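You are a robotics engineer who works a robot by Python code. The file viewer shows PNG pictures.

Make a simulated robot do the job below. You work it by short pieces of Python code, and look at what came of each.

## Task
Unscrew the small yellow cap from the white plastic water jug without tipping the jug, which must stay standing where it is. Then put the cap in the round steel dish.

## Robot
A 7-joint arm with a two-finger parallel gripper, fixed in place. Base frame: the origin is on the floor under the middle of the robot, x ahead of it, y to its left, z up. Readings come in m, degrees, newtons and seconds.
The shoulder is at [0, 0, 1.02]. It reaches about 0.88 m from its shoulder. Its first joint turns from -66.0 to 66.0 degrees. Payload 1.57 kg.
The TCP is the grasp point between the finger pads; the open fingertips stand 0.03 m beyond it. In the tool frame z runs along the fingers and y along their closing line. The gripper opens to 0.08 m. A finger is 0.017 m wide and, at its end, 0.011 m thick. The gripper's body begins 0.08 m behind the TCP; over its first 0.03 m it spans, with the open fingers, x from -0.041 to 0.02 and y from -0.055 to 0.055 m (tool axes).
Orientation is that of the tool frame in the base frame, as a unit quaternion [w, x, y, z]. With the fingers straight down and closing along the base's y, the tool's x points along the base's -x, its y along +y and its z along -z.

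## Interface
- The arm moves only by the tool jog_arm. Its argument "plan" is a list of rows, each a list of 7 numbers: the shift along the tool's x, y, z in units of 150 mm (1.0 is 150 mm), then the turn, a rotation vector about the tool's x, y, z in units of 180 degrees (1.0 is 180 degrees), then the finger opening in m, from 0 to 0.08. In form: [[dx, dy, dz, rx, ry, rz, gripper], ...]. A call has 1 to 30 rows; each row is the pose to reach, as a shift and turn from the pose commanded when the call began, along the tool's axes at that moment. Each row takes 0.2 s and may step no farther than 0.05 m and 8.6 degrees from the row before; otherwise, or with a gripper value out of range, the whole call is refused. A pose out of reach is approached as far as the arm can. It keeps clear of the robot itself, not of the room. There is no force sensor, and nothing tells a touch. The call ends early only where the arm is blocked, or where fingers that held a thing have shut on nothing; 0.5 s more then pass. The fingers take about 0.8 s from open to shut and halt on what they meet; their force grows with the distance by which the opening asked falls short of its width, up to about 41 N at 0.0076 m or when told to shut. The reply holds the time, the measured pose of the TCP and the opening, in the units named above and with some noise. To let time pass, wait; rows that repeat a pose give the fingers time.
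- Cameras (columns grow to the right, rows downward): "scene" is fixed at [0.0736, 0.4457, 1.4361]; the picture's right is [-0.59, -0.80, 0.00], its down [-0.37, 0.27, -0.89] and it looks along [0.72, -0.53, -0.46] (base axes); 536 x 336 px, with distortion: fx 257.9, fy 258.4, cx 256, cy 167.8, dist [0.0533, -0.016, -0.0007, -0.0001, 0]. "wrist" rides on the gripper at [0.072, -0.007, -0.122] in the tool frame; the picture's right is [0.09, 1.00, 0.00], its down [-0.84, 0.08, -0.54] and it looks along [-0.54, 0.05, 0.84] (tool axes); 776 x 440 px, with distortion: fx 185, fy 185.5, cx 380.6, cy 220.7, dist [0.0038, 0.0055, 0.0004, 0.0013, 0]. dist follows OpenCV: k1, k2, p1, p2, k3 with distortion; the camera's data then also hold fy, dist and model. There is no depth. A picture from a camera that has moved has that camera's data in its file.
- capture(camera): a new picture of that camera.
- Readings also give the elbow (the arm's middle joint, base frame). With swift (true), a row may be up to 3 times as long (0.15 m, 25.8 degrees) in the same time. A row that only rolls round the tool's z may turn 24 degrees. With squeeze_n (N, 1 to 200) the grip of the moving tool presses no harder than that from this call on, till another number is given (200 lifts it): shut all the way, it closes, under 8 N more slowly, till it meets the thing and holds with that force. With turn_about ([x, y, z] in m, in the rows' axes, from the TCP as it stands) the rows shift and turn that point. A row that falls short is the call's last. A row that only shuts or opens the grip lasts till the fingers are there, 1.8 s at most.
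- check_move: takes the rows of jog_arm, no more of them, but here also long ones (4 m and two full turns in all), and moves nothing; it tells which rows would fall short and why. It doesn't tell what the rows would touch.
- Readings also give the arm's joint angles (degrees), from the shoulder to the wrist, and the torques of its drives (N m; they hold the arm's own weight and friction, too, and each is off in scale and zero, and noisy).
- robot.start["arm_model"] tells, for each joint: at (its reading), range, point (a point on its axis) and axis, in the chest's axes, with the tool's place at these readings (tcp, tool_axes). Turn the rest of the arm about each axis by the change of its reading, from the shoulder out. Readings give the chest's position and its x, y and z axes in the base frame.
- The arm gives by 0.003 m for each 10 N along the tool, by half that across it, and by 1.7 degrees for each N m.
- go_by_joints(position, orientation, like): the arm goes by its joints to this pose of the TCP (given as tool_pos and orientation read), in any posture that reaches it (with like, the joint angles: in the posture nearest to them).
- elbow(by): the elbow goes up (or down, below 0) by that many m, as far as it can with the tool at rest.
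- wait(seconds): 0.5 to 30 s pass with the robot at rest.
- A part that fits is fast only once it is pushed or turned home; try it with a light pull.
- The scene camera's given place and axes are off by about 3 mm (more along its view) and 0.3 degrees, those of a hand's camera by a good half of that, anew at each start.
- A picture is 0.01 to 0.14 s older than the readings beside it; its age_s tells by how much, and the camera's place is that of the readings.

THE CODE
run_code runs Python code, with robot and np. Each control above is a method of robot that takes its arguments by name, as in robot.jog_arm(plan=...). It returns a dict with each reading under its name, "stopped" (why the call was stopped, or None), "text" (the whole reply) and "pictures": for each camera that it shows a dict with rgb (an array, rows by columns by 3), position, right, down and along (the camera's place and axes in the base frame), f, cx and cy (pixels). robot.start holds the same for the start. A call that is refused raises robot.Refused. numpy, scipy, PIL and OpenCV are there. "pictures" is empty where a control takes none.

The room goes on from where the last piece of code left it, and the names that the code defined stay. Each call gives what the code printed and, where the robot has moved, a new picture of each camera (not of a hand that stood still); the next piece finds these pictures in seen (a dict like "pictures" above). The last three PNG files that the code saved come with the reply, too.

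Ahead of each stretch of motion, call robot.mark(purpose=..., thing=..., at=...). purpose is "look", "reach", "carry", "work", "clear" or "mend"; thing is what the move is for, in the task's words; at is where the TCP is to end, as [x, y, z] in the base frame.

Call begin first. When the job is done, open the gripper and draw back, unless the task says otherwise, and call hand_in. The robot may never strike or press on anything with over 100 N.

Request:
begin()

```text
The code runs in /workdir/runs/start0.
clock: 0.0
tool_pos: [0.2539, 0.1889, 1.3032]
orientation: [-0.001, -0.001, 1.0, 0.0]
finger_gap: 0.08
joint angles: [-36.6, 12.6, -15.2, 69.8, 0.0, 112.8, 36.6]
joint torques: [0.36, -5.19, -5.03, -4.07, 0.04, 0.08, 0.04]
elbow: [0.0467, 0.0349, 1.3868]
chest position: [-0.0001, 0.0004, 1.0201]
chest axes: [[1.0, 0.0, 0.0], [0.0, 1.0, 0.0], [0.0, 0.0, 1.0]]
at 0 s; pictures: scene, wrist
```

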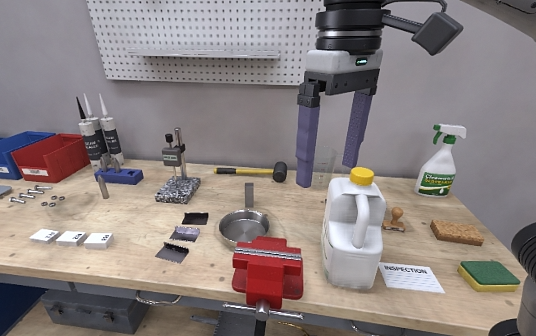

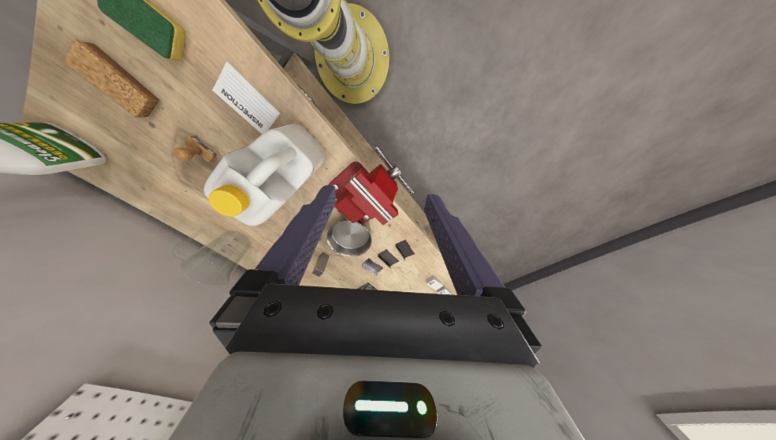

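```python
from PIL import Image
import cv2, json
S=robot.start
print(S.keys())
print(S['arm_model'])
for k,p in S['pictures'].items():
    print(k,{a:b for a,b in p.items() if a!='rgb'})
def up(p,box,s,name):
    im=Image.fromarray(p['rgb'] if isinstance(p,dict) else p).crop(box)
    im=im.resize((int(im.width*s),int(im.height*s)),Image.BICUBIC); im.save(name)
up(S['pictures']['scene'],(190,130,470,336),5,'a.png')
up(S['pictures']['wrist'],(160,60,460,300),5,'b.png')
up(S['pictures']['scene'],(0,0,536,336),3,'c.png')
```

```text
dict_keys(['stopped', 'text', 'clock', 'tool_pos', 'orientation', 'finger_gap', 'joint angles', 'joint torques', 'elbow', 'chest position', 'chest axes', 'pictures', 'arm_model'])
{'at': [-36.56, 12.62, -15.16, 69.77, -0.01, 112.76, 36.56], 'range': [[-64.0, 64.0], [-84.0, 118.0], [-26.0, 95.0], [2.0, 147.0], [-164.0, 164.0], [-115.0, 115.0], [-172.0, 172.0]], 'point': [[0.0, 0.0, -0.118], [0.0, 0.0, 0.0], [0.0324, 0.024, 0.1803], [0.0489, 0.0362, 0.3662], [0.1088, 0.0807, 0.4286], [0.255, 0.1891, 0.505], [0.255, 0.1891, 0.439]], 'axis': [[0.0, 0.0, -1.0], [-0.5956, 0.8033, 0.0], [-0.5956, 0.8033, 0.0], [-0.5956, 0.8033, 0.0], [0.7407, 0.5492, 0.387], [-0.5956, 0.8033, -0.0001], [0.0001, 0.0, -1.0]], 'slides': [False, False, False, False, False, False, False], 'tcp': [0.2551, 0.1891, 0.284], 'tool_axes': [[-1.0, 0.0001, -0.0001], [0.0001, 1.0, 0.0], [0.0001, 0.0, -1.0]]}
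scene {'position': array([0.0736, 0.4457, 1.4361]), 'right': array([-0.5943, -0.8043,  0.    ]), 'down': array([-0.3673,  0.2714, -0.8897]), 'along': array([ 0.7155, -0.5287, -0.4566]), 'f': 257.9, 'cx': 256.0, 'cy': 167.8, 'fy': 258.4, 'dist': array([ 0.0533, -0.016 , -0.0007, -0.0001,  0.    ]), 'model': 'radial', 'age_s': 0.035}
wrist {'position': array([0.1831, 0.1813, 1.4257]), 'right': array([-9.220e-02,  9.958e-01,  7.000e-04]), 'down': array([0.8364, 0.0771, 0.5428]), 'along': array([ 0.5404,  0.0508, -0.8398]), 'f': 185.0, 'cx': 380.6, 'cy': 220.7, 'fy': 185.5, 'dist': array([0.0038, 0.0055, 0.0004, 0.0013, 0.    ]), 'model': 'radial', 'age_s': 0.049}
at 0 s; pictures: a.png, b.png, c.png
```

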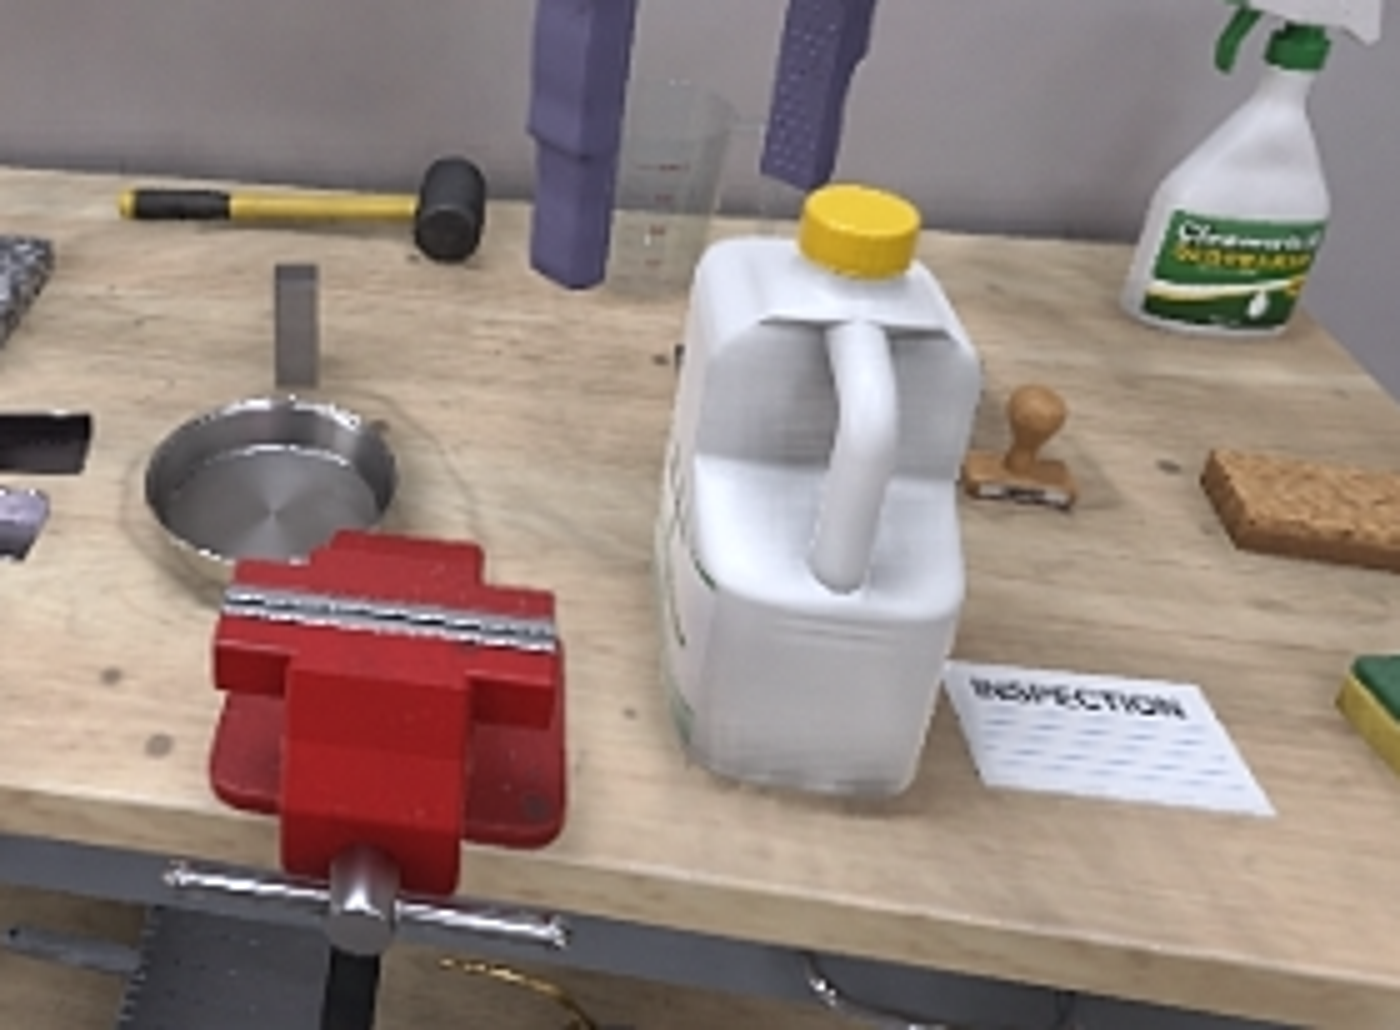

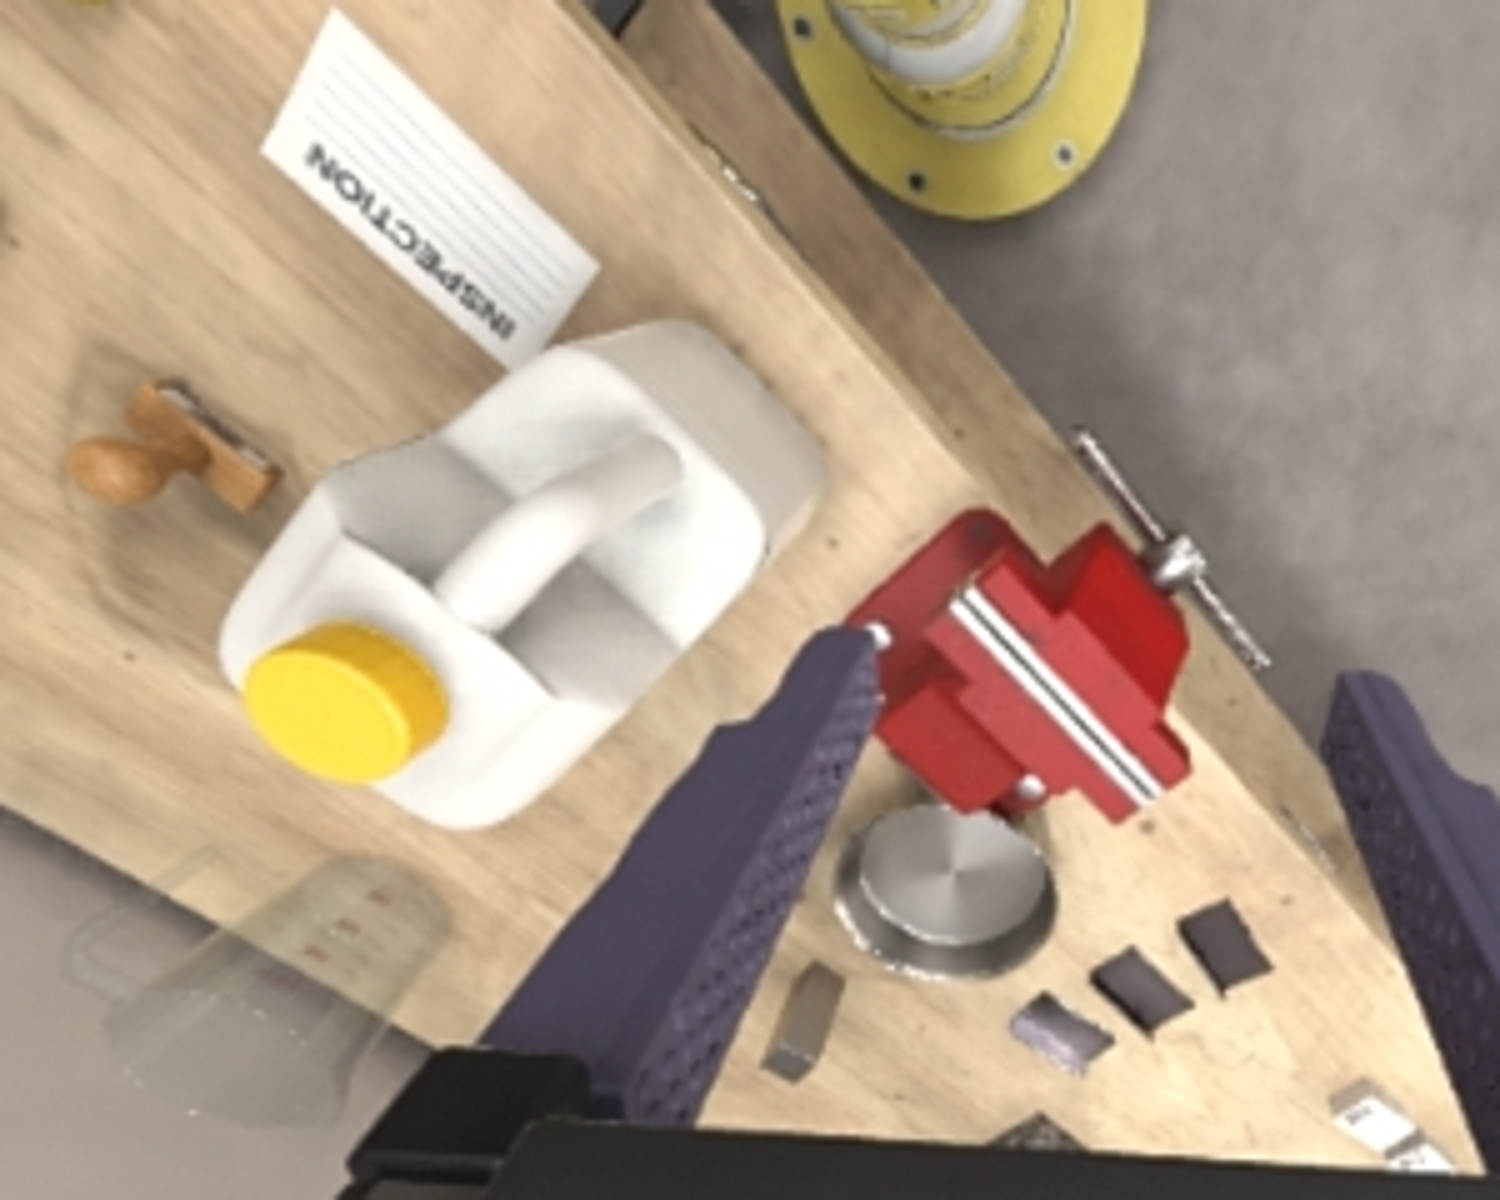

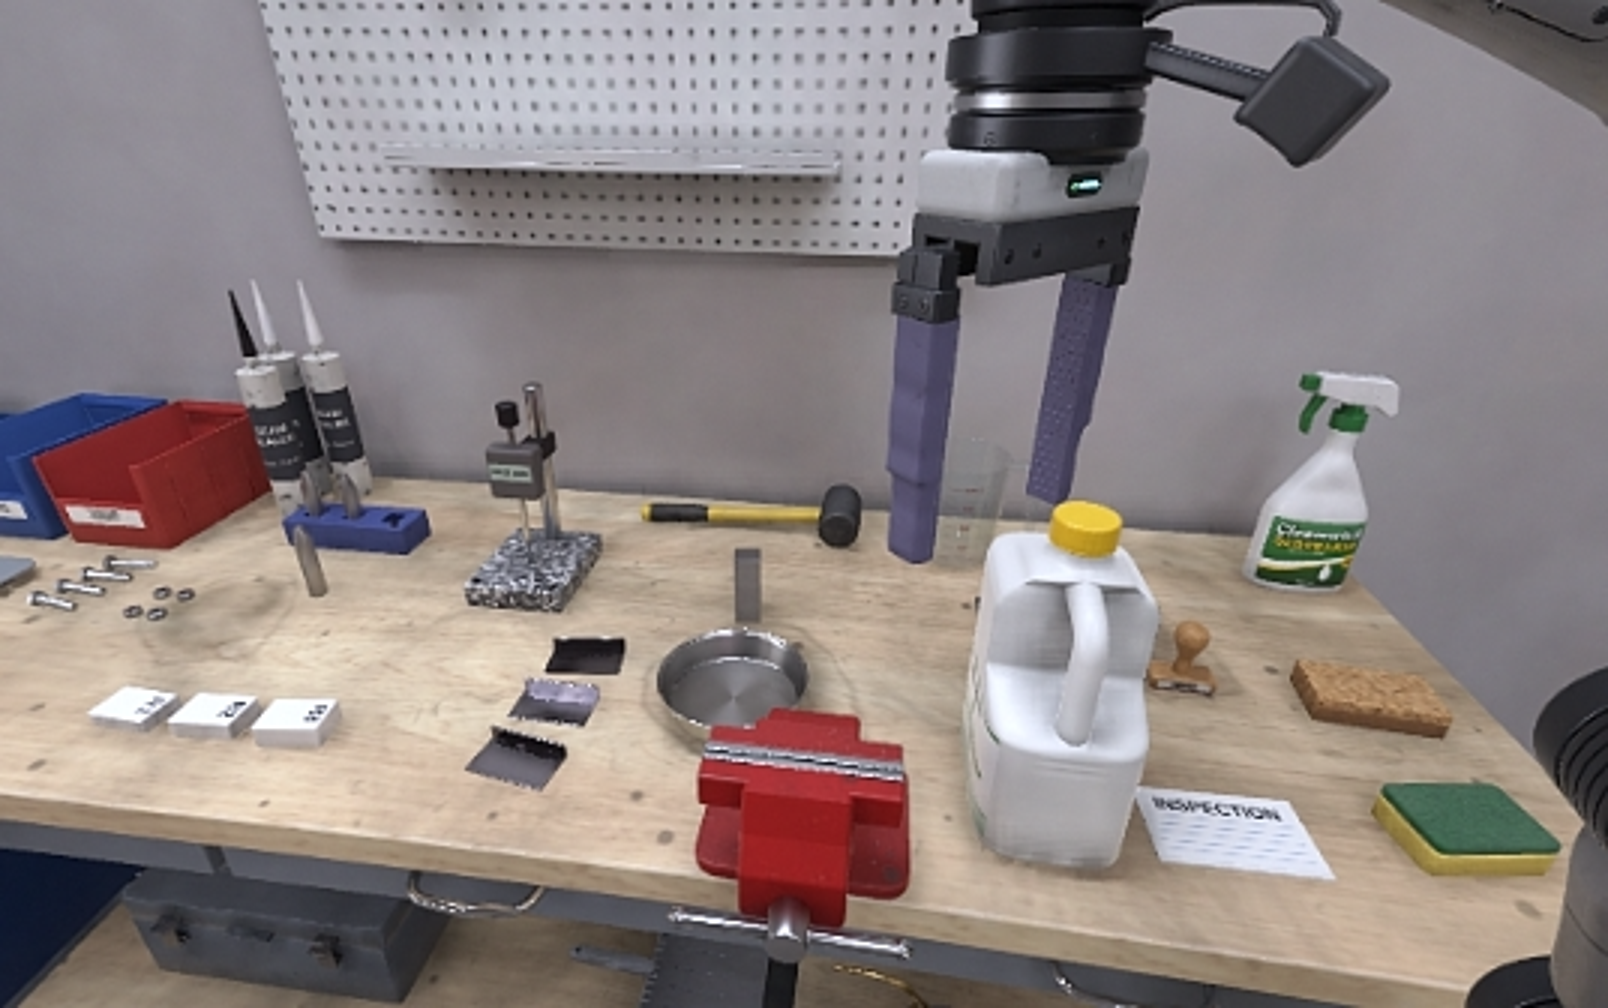

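```python
from scipy.spatial.transform import Rotation as Rot
from scipy.optimize import least_squares
def KD(p): return np.array([[p['f'],0,p['cx']],[0,p.get('fy',p['f']),p['cy']],[0,0,1.]]), np.array(p['dist'],float)
def RC(p):
    M=np.array([p['right'],p['down'],p['along']]).T
    U,_,Vt=np.linalg.svd(M); return U@Vt
def ray(p,uv):
    K,D=KD(p); n=cv2.undistortPoints(np.array([[uv]],float),K,D)[0,0]
    d=RC(p)@np.array([n[0],n[1],1]); return np.array(p['position']),d/np.linalg.norm(d)
def proj(p,X):
    K,D=KD(p); X=np.atleast_2d(X).astype(float); c=(X-p['position'])@RC(p)
    return cv2.projectPoints(c,np.zeros(3),np.zeros(3),K,D)[0][:,0]
def tri(*obs):
    A=np.zeros((3,3));b=np.zeros(3);rs=[]
    for p,uv in obs:
        o,d=ray(p,uv);M=np.eye(3)-np.outer(d,d);A+=M;b+=M@o;rs.append((o,M))
    X=np.linalg.solve(A,b); return X,[round(float(np.linalg.norm(M@(X-o))),4) for o,M in rs]
def onz(p,uv,z):
    o,d=ray(p,uv); return o+d*(z-o[2])/d[2]
sc=S['pictures']['scene'];wr=S['pictures']['wrist']
A=lambda x,y:(190+x/5-.5,130+y/5-.5)
B=lambda x,y:(160+x/5-.5,60+y/5-.5)
np.set_printoptions(precision=4,suppress=True)
for n,a,b in [('cap top',(861,208),(327,714)),('dish bottom',(275,512),(953,873)),('paper1',(1275,815),(335,8)),('paper2',(1197,686),(261,150)),('paper3',(987,785),(600,266)),('stamp',(1036,410),(110,468)),('handle base',(842,582),(665,460)),('vise end',(178,876),(1264,662)),('vise end2',(558,933),(1082,435)),('jaw1',(225,600),(1155,800)),('jaw2',(555,635),(960,597)),('block',(296,268),(788,1060))]:
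    print(n,*tri((sc,A(*a)),(wr,B(*b))))
up(sc,(335,155,395,200),20,'a.png')
up(wr,(195,170,265,230),16,'b.png')
```

```text
cap top [ 0.3431 -0.0503  1.1638] [0.0033, 0.0033]
dish bottom [0.5847 0.1111 0.9043] [0.0004, 0.0004]
paper1 [ 0.1467 -0.1578  0.8951] [0.0023, 0.0023]
paper2 [ 0.2019 -0.2116  0.8933] [0.0022, 0.0022]
paper3 [ 0.233  -0.0655  0.8935] [0.0017, 0.0017]
stamp [ 0.3418 -0.2975  0.9463] [0.0033, 0.0033]
handle base [0.29   0.0041 1.0173] [0.0002, 0.0002]
vise end [0.389  0.2903 0.9453] [0.0006, 0.0006]
vise end2 [0.2809 0.1796 0.9404] [0.0023, 0.0023]
jaw1 [0.4408 0.2318 1.0178] [0.0012, 0.0012]
jaw2 [0.3402 0.1296 1.018 ] [0.0019, 0.0019]
block [0.7067 0.0065 0.9782] [0.0036, 0.0036]
at 0 s; pictures: a.png, b.png
```

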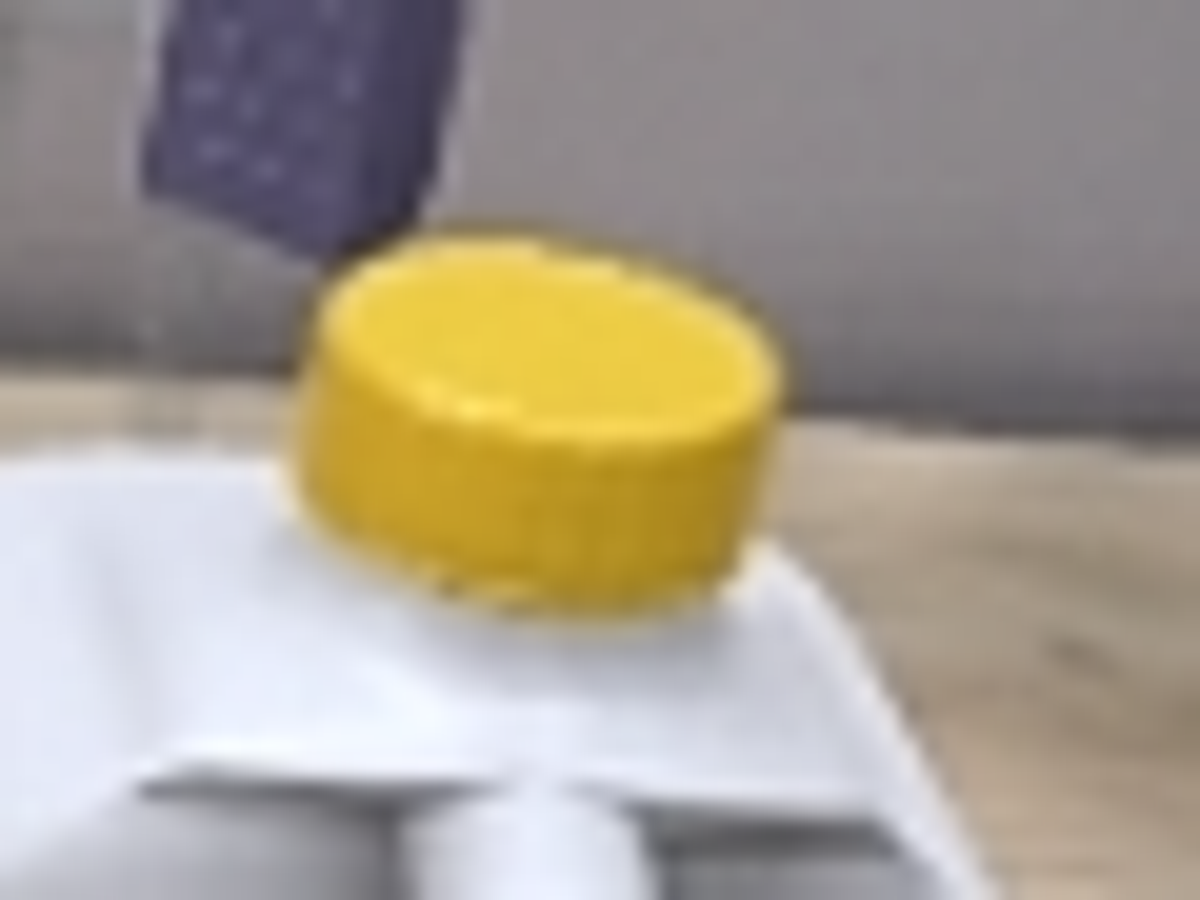

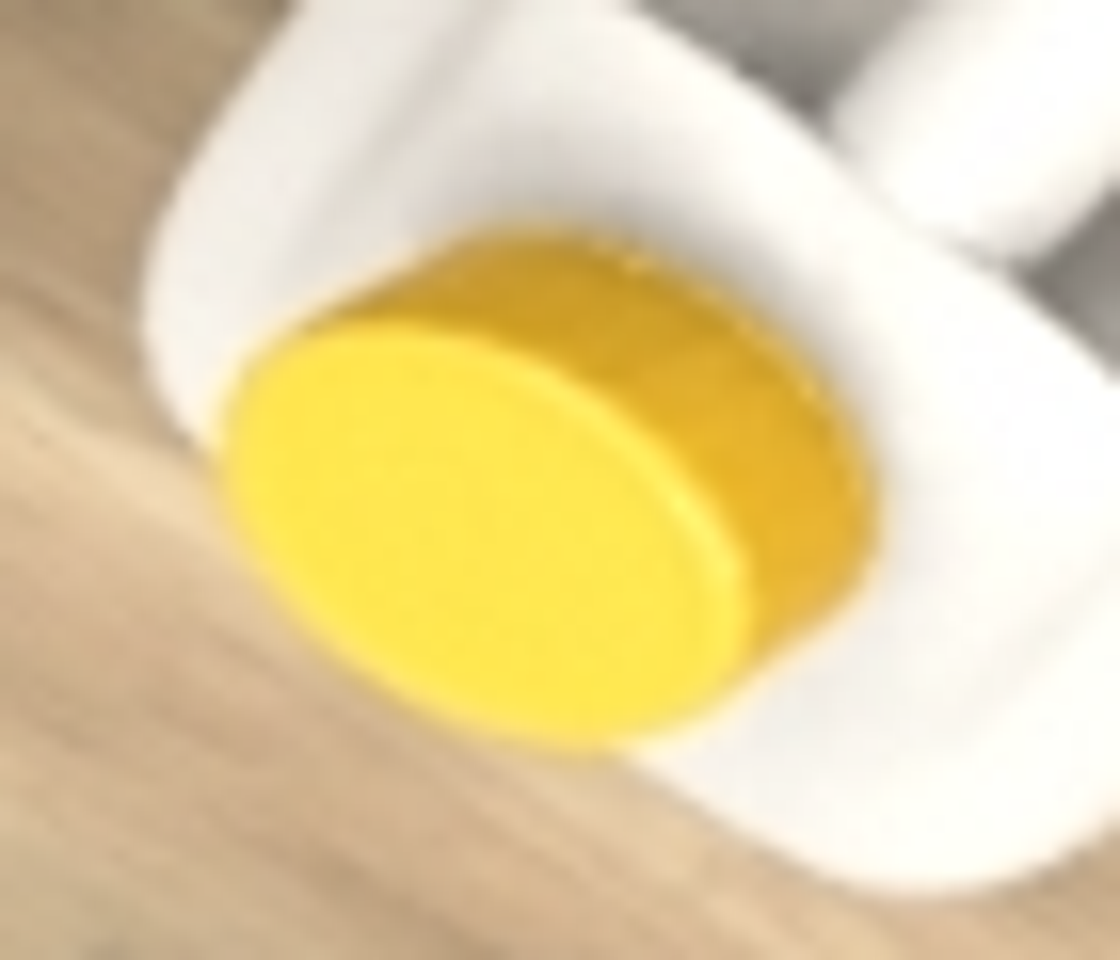

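```python
from scipy import ndimage as ndi
def yellow(p):
    im=p['rgb'].astype(float); return (np.minimum(im[...,0],im[...,1]*1.25)-im[...,2])/(im.max(2)+10)
def capcontour(p,seed,th=0.42):
    y=yellow(p); s=6
    lab,n=ndi.label(y>th); l=lab[int(seed[1]),int(seed[0])]; assert l>0
    m=ndi.binary_dilation(lab==l,iterations=2)
    Y=cv2.resize((y*m).astype(np.float32),None,fx=s,fy=s,interpolation=cv2.INTER_LINEAR)
    cs,_=cv2.findContours((Y>th).astype(np.uint8),cv2.RETR_EXTERNAL,cv2.CHAIN_APPROX_NONE)
    c=max(cs,key=len)[:,0].astype(float); return ((c+.5)/s-.5)[::4]
an=np.linspace(0,2*np.pi,90,endpoint=False)
def circ(x,y,z,r): return np.c_[x+r*np.cos(an),y+r*np.sin(an),z+0*an]
def cylhull(p,v):
    x,y,z,r,h=v
    P=proj(p,np.r_[circ(x,y,z,r-.001),circ(x,y,z-.001,r),circ(x,y,z-h,r)])
    from scipy.spatial import ConvexHull
    return ConvexHull(P)
def res(v,obs):
    o=[]
    for p,c in obs:
        E=cylhull(p,v).equations; o.append((c@E[:,:2].T+E[:,2]).max(1))
    return np.concatenate(o)
c0=np.array([.3431,-.0503,1.1638])
obs=[(p,capcontour(p,proj(p,c0)[0])) for p in (sc,wr)]
f=least_squares(res,[*c0,.025,.022],args=(obs,),x_scale=.001,loss='soft_l1');print(f.x,np.std(f.fun))
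def Rq(q): return Rot.from_quat([q[1],q[2],q[3],q[0]])
Rdown=Rot.from_matrix(np.diag([-1,1,-1.]))
def Ry(yaw): return Rot.from_euler('z',yaw,degrees=True)*Rdown
cur_p=np.array(S['tool_pos']);cur_R=Rq(S['orientation'])
def rows(poses,p0=None,R0=None):
    p0=cur_p if p0 is None else p0; R0=cur_R if R0 is None else R0
    return [[*map(float,R0.inv().apply(np.array(p)-p0)/.15),*map(float,(R0.inv()*R).as_rotvec()/np.pi),float(g)] for p,R,g in poses]
P=[((.30,.07,1.29),Ry(-80),.08),((.343,-.05,1.25),Ry(-170),.08),((.343,-.05,1.175),Ry(-170),.08)]+[((.343,-.05,1.175),Ry(a),.08) for a in (-90,0,90,158)]+[((.343,-.05,1.23),Ry(158),.08),((.585,.111,1.15),Ry(90),.08),((.585,.111,.935),Ry(45),.08)]
print(robot.check_move(plan=rows(P))['text'])
```

```text
[ 0.3439 -0.0537  1.1626  0.0238  0.0225] 0.7109019652678701
would fall short: row 9, 10 (row 9: joint 6 at its end (1 is at the shoulder); short by 0.047 m and 11.0 degrees; another posture of the arm reaches the last pose)
at 0 s; pictures: scene, wrist
```

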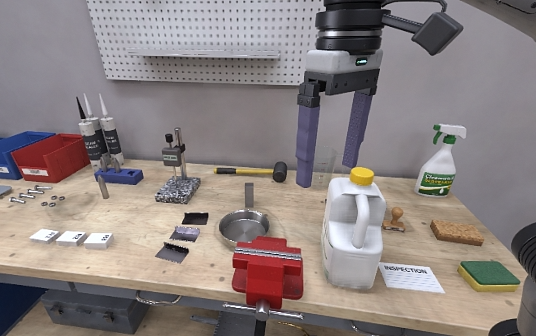

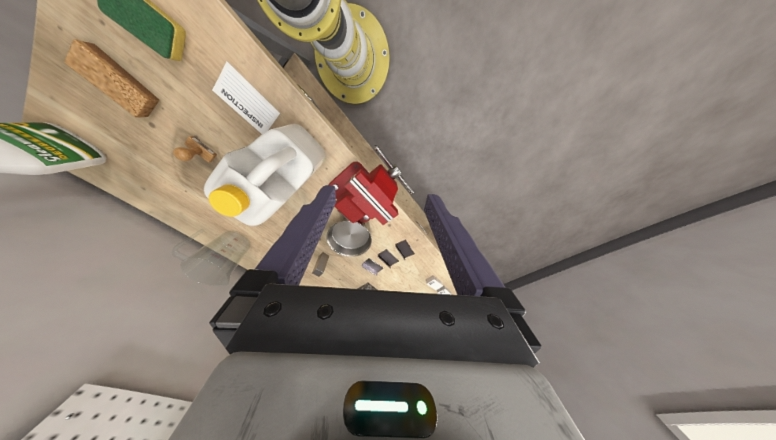

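```python
AM=S['arm_model'];q0=np.array(AM['at']);rng=np.array(AM['range']);chest=np.array([0,0,1.02])
def fk(q):
    p=np.array(AM['tcp']);R=Rot.from_matrix(np.array(AM['tool_axes']).T)
    for i in range(6,-1,-1):
        a=np.array(AM['axis'][i]);r=Rot.from_rotvec(a/np.linalg.norm(a)*np.radians(q[i]-q0[i]));o=np.array(AM['point'][i])
        p=o+r.apply(p-o);R=r*R
    return p+chest,R
def ik(p,R,qs):
    def e(q):
        a,b=fk(q);return np.r_[(a-p)*1000,np.degrees((b*R.inv()).as_rotvec())*3,(q-qs)*.002]
    f=least_squares(e,np.clip(qs,rng[:,0]+.01,rng[:,1]-.01),bounds=(rng[:,0],rng[:,1]));return f.x,np.linalg.norm(f.fun[:3]),np.linalg.norm(f.fun[3:6])/3
for p in [(.344,-.052,1.25),(.344,-.052,1.175),(.45,0,1.2),(.5,.05,1.15),(.585,.111,1.15),(.585,.111,1.05),(.585,.111,1.0),(.585,.111,.93)]:
    print(p,*ik(np.array(p),Ry(0),q0))
for n,pts in [('rim',[((145,480),None)])]: pass
up(sc,(205,195,315,275),12,'a.png')
up(wr,(310,150,420,270),10,'b.png')
```

```text
(0.344, -0.052, 1.25) [  8.5977  12.1301 -11.6786  78.0865  -0.0067 101.4566  -8.6016] 6.301761740041422e-05 3.070011734933791e-05
(0.344, -0.052, 1.175) [ 8.5977  7.1123 -5.6725 92.5018 -0.0072 86.053  -8.601 ] 7.51478983347978e-05 4.0139636824205e-05
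(0.45, 0, 1.2) [ -0.0014  27.2594 -10.1804  64.9744  -0.0068  97.9412  -0.0024] 3.9125991505968836e-05 2.1353199781535455e-05
(0.5, 0.05, 1.15) [-5.7134 35.2007 -8.7432 59.8389 -0.0069 93.6982  5.7097] 3.589218879792462e-05 1.7716553960304163e-05
(0.585, 0.111, 1.15) [-10.7476  58.7816  -8.8545  14.4779  -0.0063 110.9892  10.743 ] 12.005987188095574 4.6003598788353015
(0.585, 0.111, 1.05) [-10.7476  55.3021  -8.4148  40.7777  -0.007   92.3296  10.7441] 0.00011468011041053944 4.07332049467146e-05
(0.585, 0.111, 1.0) [-10.7477  53.0809  -5.2822  50.3669  -0.0074  81.829   10.7445] 5.3372722309757406e-05 1.682240134450983e-05
(0.585, 0.111, 0.93) [-10.7477  53.3141  -0.9611  57.0735  -0.008   70.5681  10.7451] 3.851925812411036e-05 2.0450264843892828e-05
at 0 s; pictures: a.png, b.png
```

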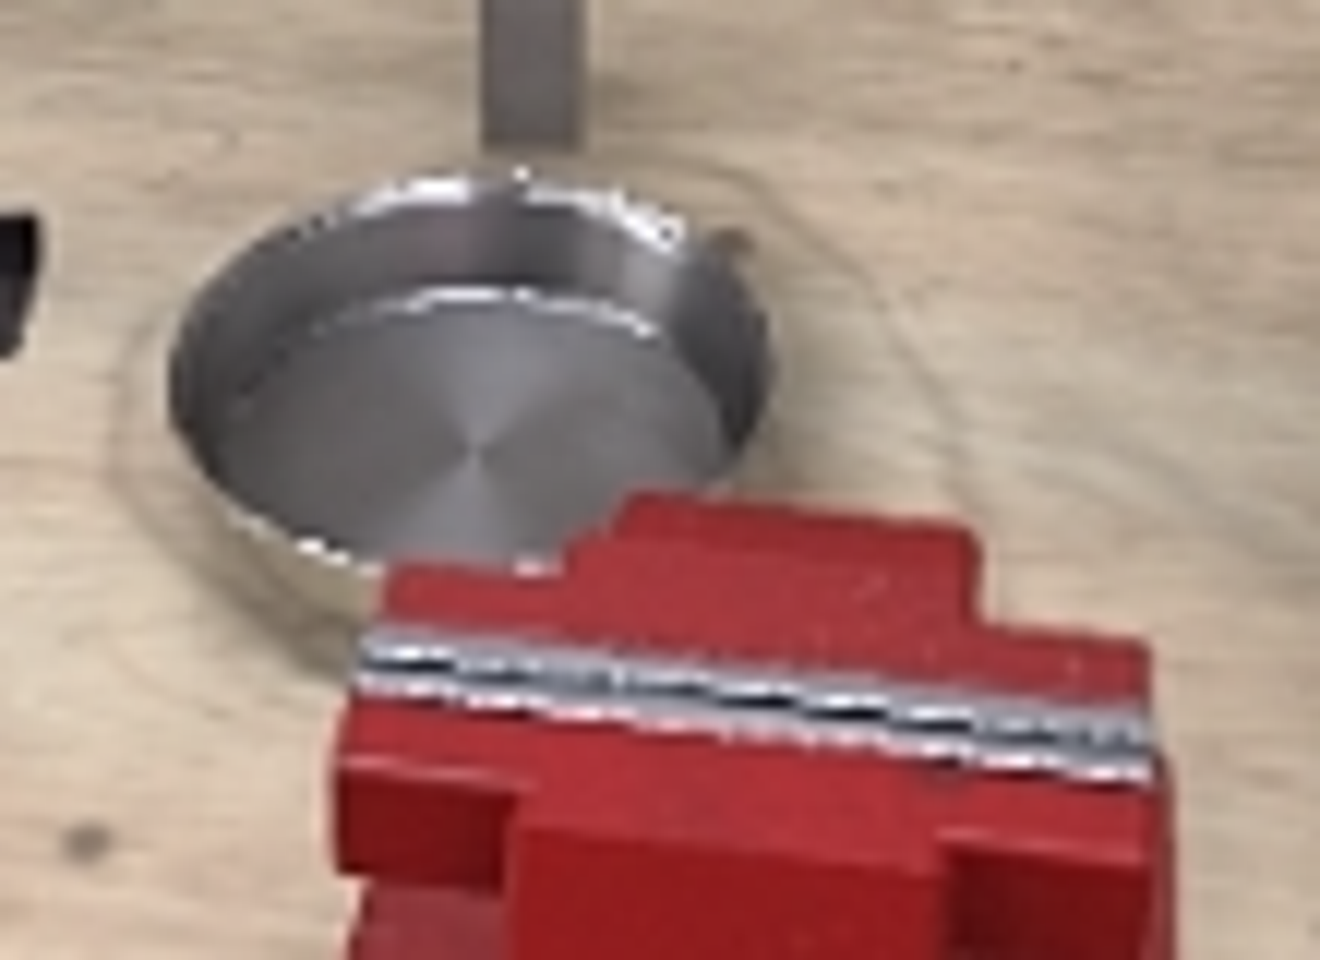

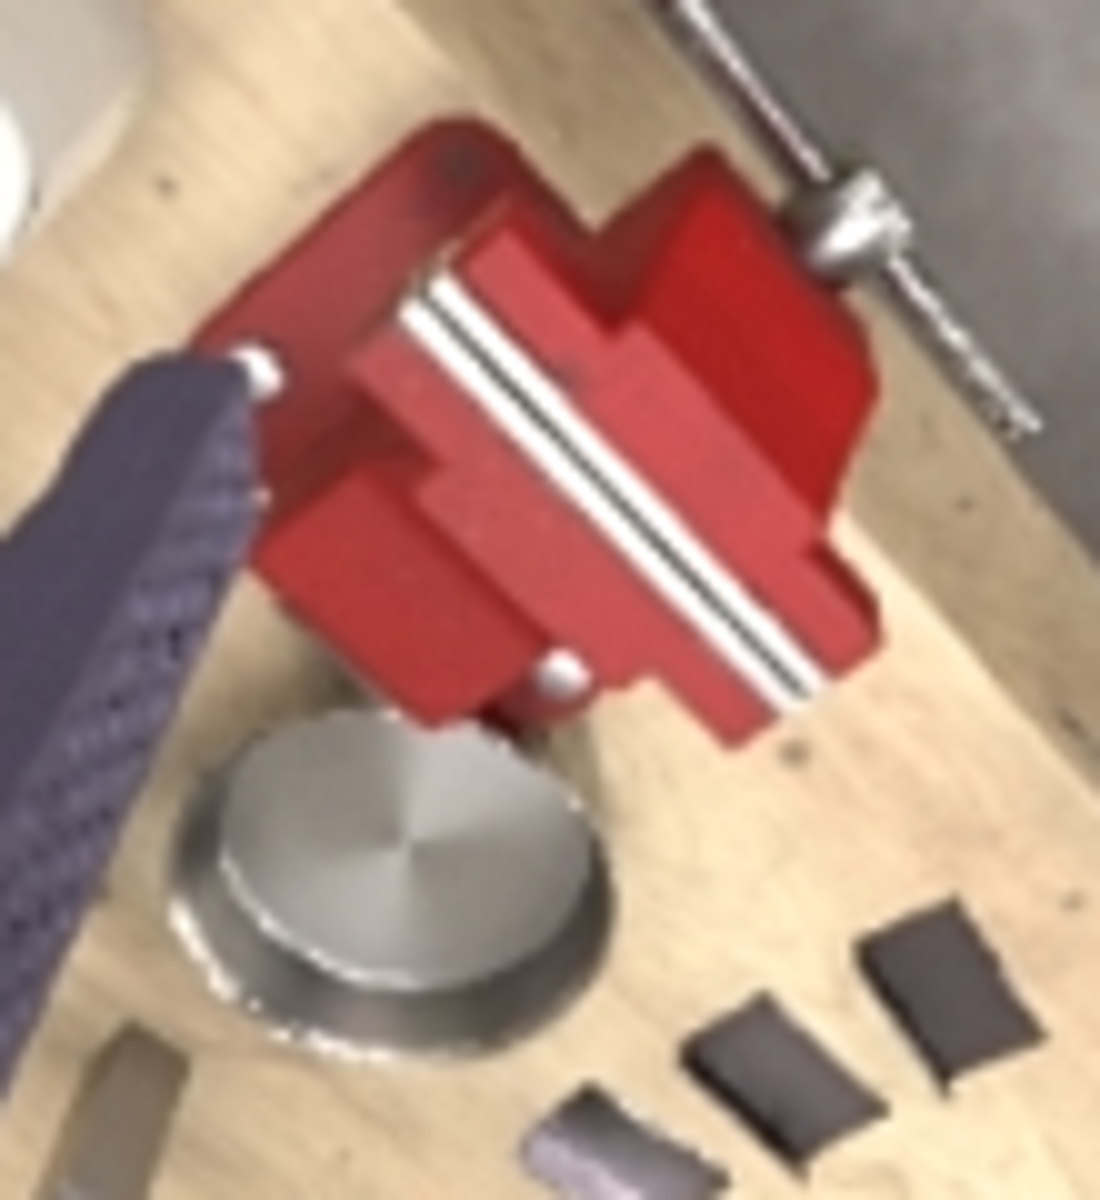

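```python
cur_yaw=0.
def trap(n,k=3):
    v=np.minimum(np.minimum(np.arange(1,n+1),np.arange(n,0,-1)),k).astype(float); return np.cumsum(v)/v.sum()
def run(poses,**kw):
    global cur_p,cur_R,cur_yaw,last
    last=robot.jog_arm(plan=rows([(p,Ry(y),g) for p,y,g in poses]),**kw)
    cur_p=np.array(poses[-1][0],float);cur_yaw=poses[-1][1];cur_R=Ry(cur_yaw)
    print(last['text']);print('stopped',last['stopped'],'err',np.array(last['tool_pos'])-cur_p,np.degrees((Rq(last['orientation'])*cur_R.inv()).as_rotvec()))
    return last
tgt=np.array([.344,-.053,1.225]);ctl=np.array([.344,-.053,1.28]);p0=cur_p.copy()
poses=[((1-s)**2*p0+2*s*(1-s)*(ctl+(p0-ctl)*.15)+s*s*tgt,-173*s,.08) for s in trap(23)]
print(robot.check_move(plan=rows([(p,Ry(y),g) for p,y,g in poses]))['text'])
robot.mark(purpose='reach',thing='small yellow cap',at=[.344,-.053,1.174])
r1=run(poses)
```

```text
every row is in reach
clock: 5.0
tool_pos: [0.3453, -0.0538, 1.2267]
orientation: [-0.003, 0.998, 0.057, 0.001]
finger_gap: 0.08
joint angles: [9.1, 9.0, -7.0, 81.5, 0.3, 96.5, 164.3]
joint torques: [-0.33, -6.0, -5.74, -4.45, 0.0, -0.02, 0.05]
elbow: [0.0625, -0.0093, 1.3856]
joints allow a turn about the tool's z of: [0.0, -330.0]
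chest position: [-0.0001, 0.0004, 1.0201]
chest axes: [[1.0, 0.0, 0.0], [0.0, 1.0, 0.0], [0.0, 0.0, 1.0]]
stopped None err [ 0.0013 -0.0008  0.0017] [ 0.3503 -0.0934 -0.4623]
at 5 s; pictures: scene, wrist
```

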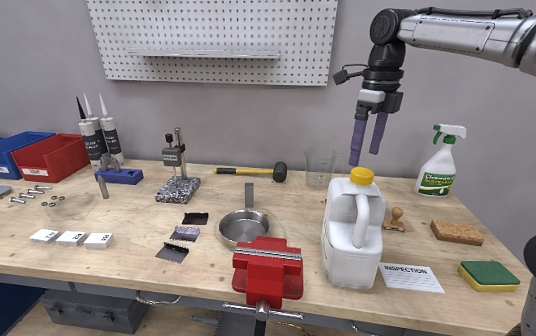

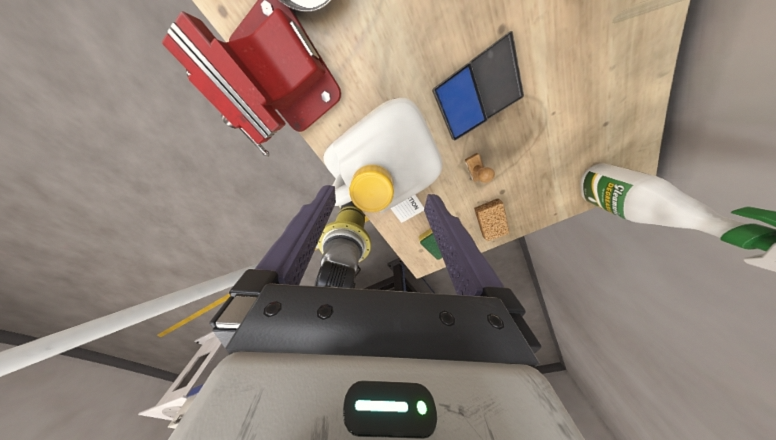

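```python
sc1,wr1=seen['scene'],seen['wrist']
print({a:b for a,b in wr1.items() if a!='rgb'})
c0=np.array([.3439,-.0537,1.1626])
O={n:(p,capcontour(p,proj(p,c0)[0],0.38)) for n,p in dict(sc=sc,wr=wr,sc1=sc1,wr1=wr1).items()}
for ks in (['sc1','wr1'],['wr','wr1'],['sc1','wr','wr1']):
    f=least_squares(res,[*c0,.025,.022],args=([O[k] for k in ks],),x_scale=.001,loss='soft_l1');print(ks,f.x,np.std(f.fun))
def ov(p,box,s,name,curves=(),pts2=()):
    im=np.array(Image.fromarray(p['rgb']).crop(box).resize(((box[2]-box[0])*s,(box[3]-box[1])*s),Image.BICUBIC))
    for c in curves:
        for u in proj(p,c): cv2.circle(im,tuple(int(t) for t in (u+.5-box[:2])*s),2,(255,0,0),-1)
    for u in pts2: cv2.circle(im,tuple(int(t) for t in (u+.5-box[:2])*s),1,(0,0,255),-1)
    Image.fromarray(im).save(name)
x,y,z,r,h=f.x
tp=np.array(last['tool_pos']);tR=Rq(last['orientation'])
tips=tp+tR.apply([[a,b,.03] for a in(-.0085,0,.0085) for b in (-.04,.04)])
ov(wr1,(310,130,450,240),9,'a.png',[circ(x,y,z,r),circ(x,y,z-h,r),tips],O['wr1'][1])
ov(sc1,(325,125,405,205),13,'b.png',[circ(x,y,z,r),circ(x,y,z-h,r),tips],O['sc1'][1])
ov(wr,(195,170,265,230),13,'c.png',[circ(x,y,z,r),circ(x,y,z-h,r)],O['wr'][1])
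```

```text
{'position': array([ 0.4145, -0.0401,  1.3483]), 'right': array([ 0.2049, -0.9787, -0.0058]), 'down': array([-0.8221, -0.1753,  0.5417]), 'along': array([-0.5313, -0.1062, -0.8405]), 'f': 185.0, 'cx': 380.6, 'cy': 220.7, 'fy': 185.5, 'dist': array([0.0038, 0.0055, 0.0004, 0.0013, 0.    ]), 'model': 'radial', 'age_s': 0.051}
['sc1', 'wr1'] [ 0.3386 -0.041   1.2385  0.0169  0.0947] 7.945373511395745
['wr', 'wr1'] [ 0.3366 -0.0434  1.2318  0.0195  0.0852] 8.308337078240635
['sc1', 'wr', 'wr1'] [ 0.337  -0.0429  1.2332  0.0189  0.0875] 7.693973672040998
at 5 s; pictures: a.png, b.png, c.png
```

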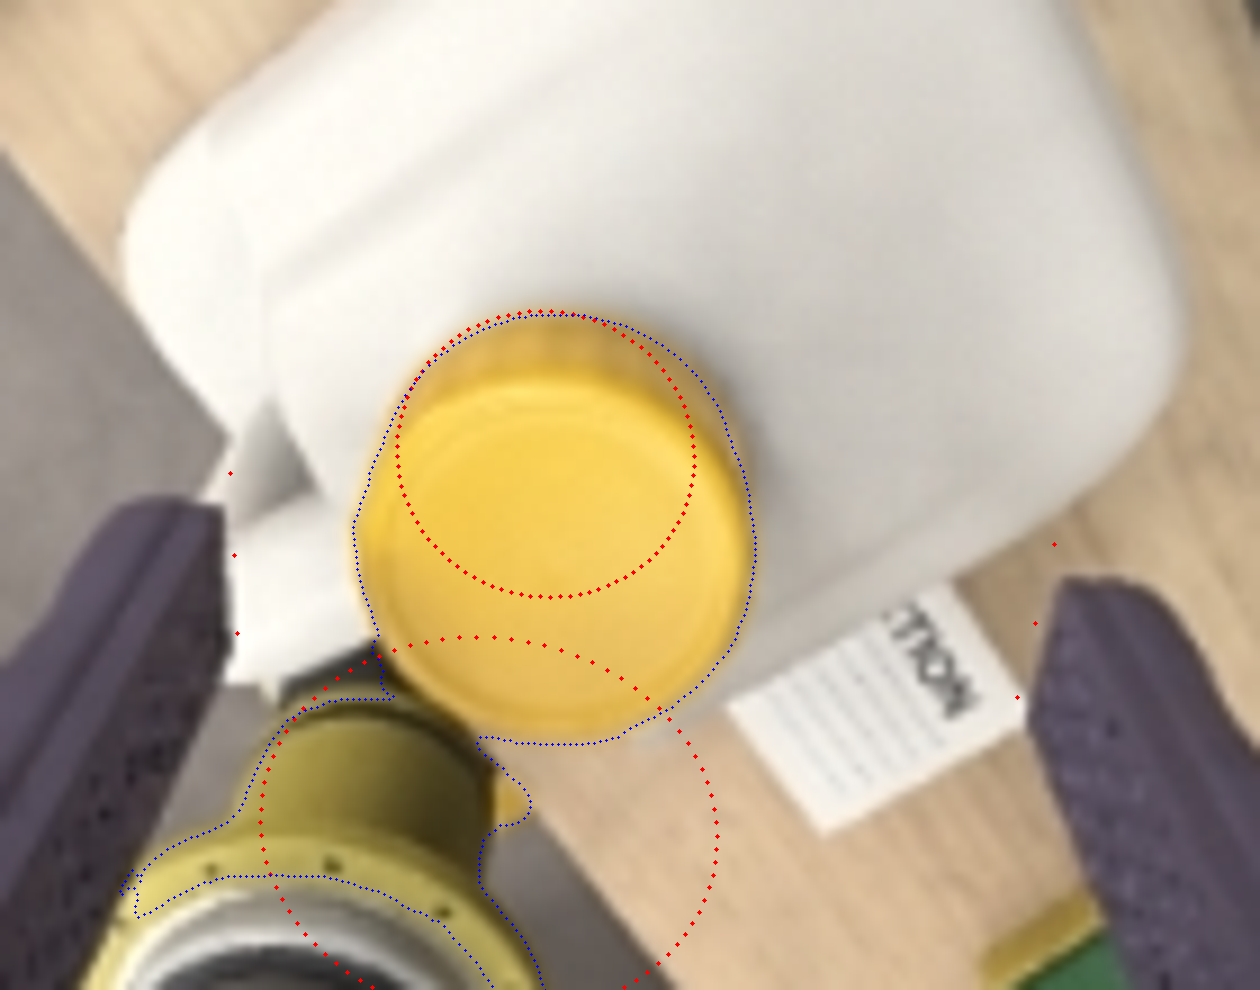

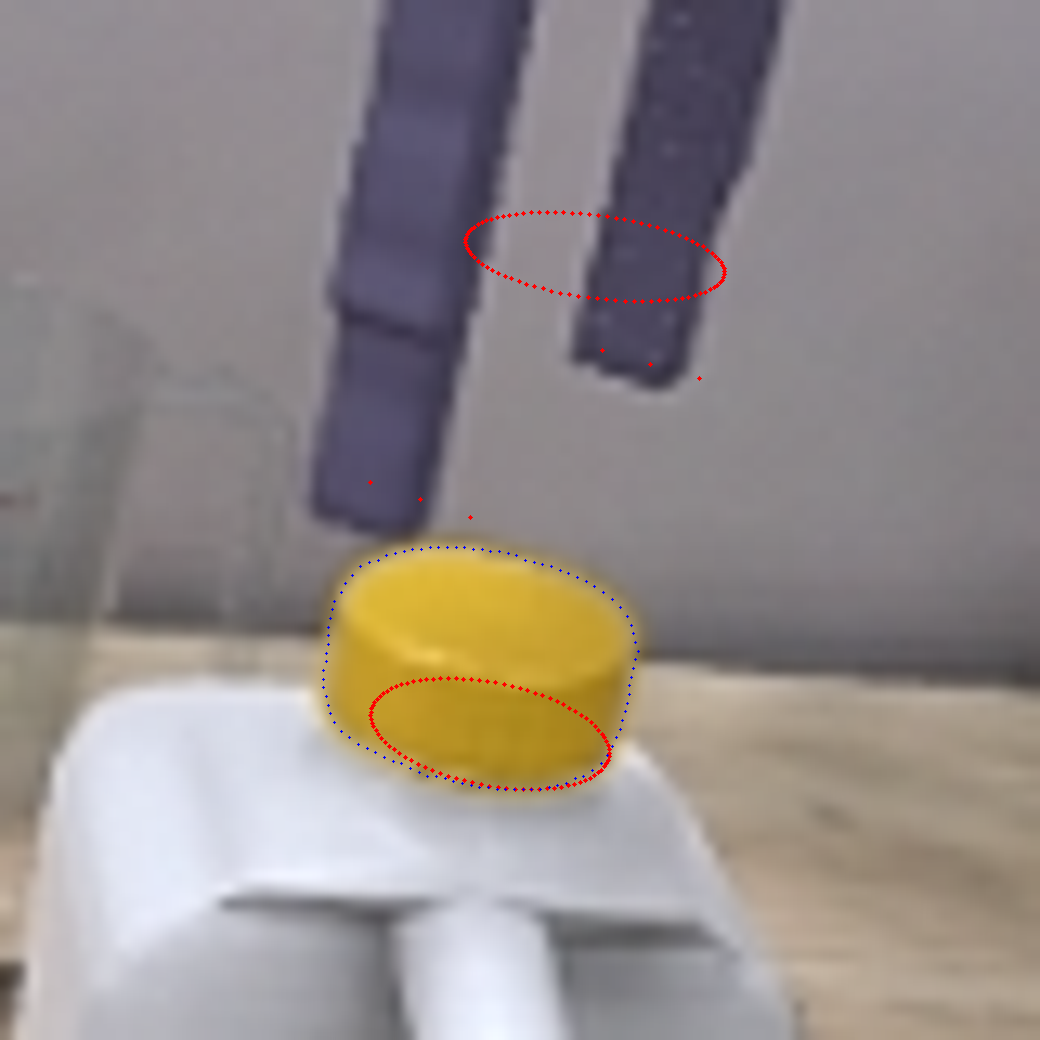

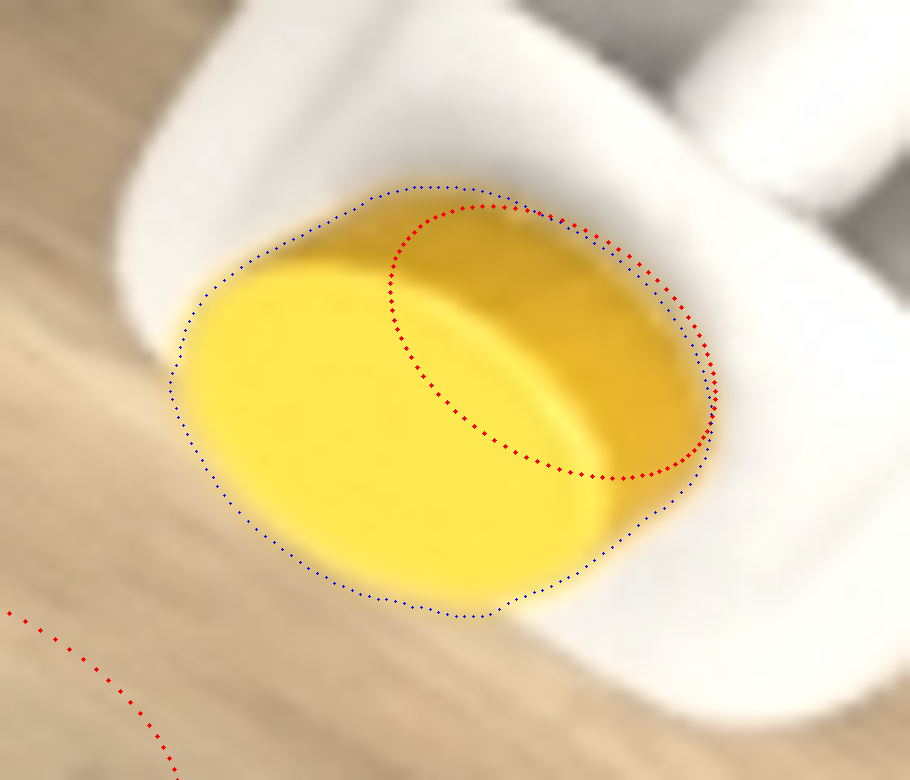

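```python
c=O['wr1'][1];u=(c+.5-[310,130])*9
keep=(u[:,1]<620)|((u[:,0]>540)&(u[:,1]<750))
O['wr1']=(wr1,c[keep])
O['sc1c']=(sc1,O['sc1'][1]+[2.1,-1.0])
for ks in (['sc1','wr1'],['sc1c','wr1'],['sc1c','wr'],['wr','wr1'],['sc1c','wr','wr1']):
    f=least_squares(res,[*c0,.025,.022],args=([O[k] for k in ks],),x_scale=.001,loss='soft_l1');print(ks,f.x,np.std(f.fun))
x,y,z,r,h=f.x
ov(wr1,(310,130,450,240),9,'a.png',[circ(x,y,z,r),circ(x,y,z-h,r),tips],O['wr1'][1])
tips0=np.array(S['tool_pos'])+Rq(S['orientation']).apply([[a,b,.03] for a in(-.0085,0,.0085) for b in (-.04,.04)])
ov(sc,(285,130,385,205),13,'b.png',[circ(x,y,z,r),circ(x,y,z-h,r),tips0],O['sc1'][1])
ov(wr,(195,170,265,230),13,'c.png',[circ(x,y,z,r),circ(x,y,z-h,r)],O['wr'][1])
```

```text
['sc1', 'wr1'] [ 0.3339 -0.0456  1.1705  0.0231  0.0223] 1.5807104626740807
['sc1c', 'wr1'] [ 0.3349 -0.0456  1.173   0.0228  0.0223] 0.7477603257389167
['sc1c', 'wr'] [ 0.3391 -0.0472  1.1706  0.0232  0.0229] 0.3408229084730084
['wr', 'wr1'] [ 0.3358 -0.0453  1.1754  0.0223  0.0247] 0.6975511066071186
['sc1c', 'wr', 'wr1'] [ 0.336  -0.0452  1.1747  0.0224  0.0243] 0.7928839551993401
at 5 s; pictures: a.png, b.png, c.png
```

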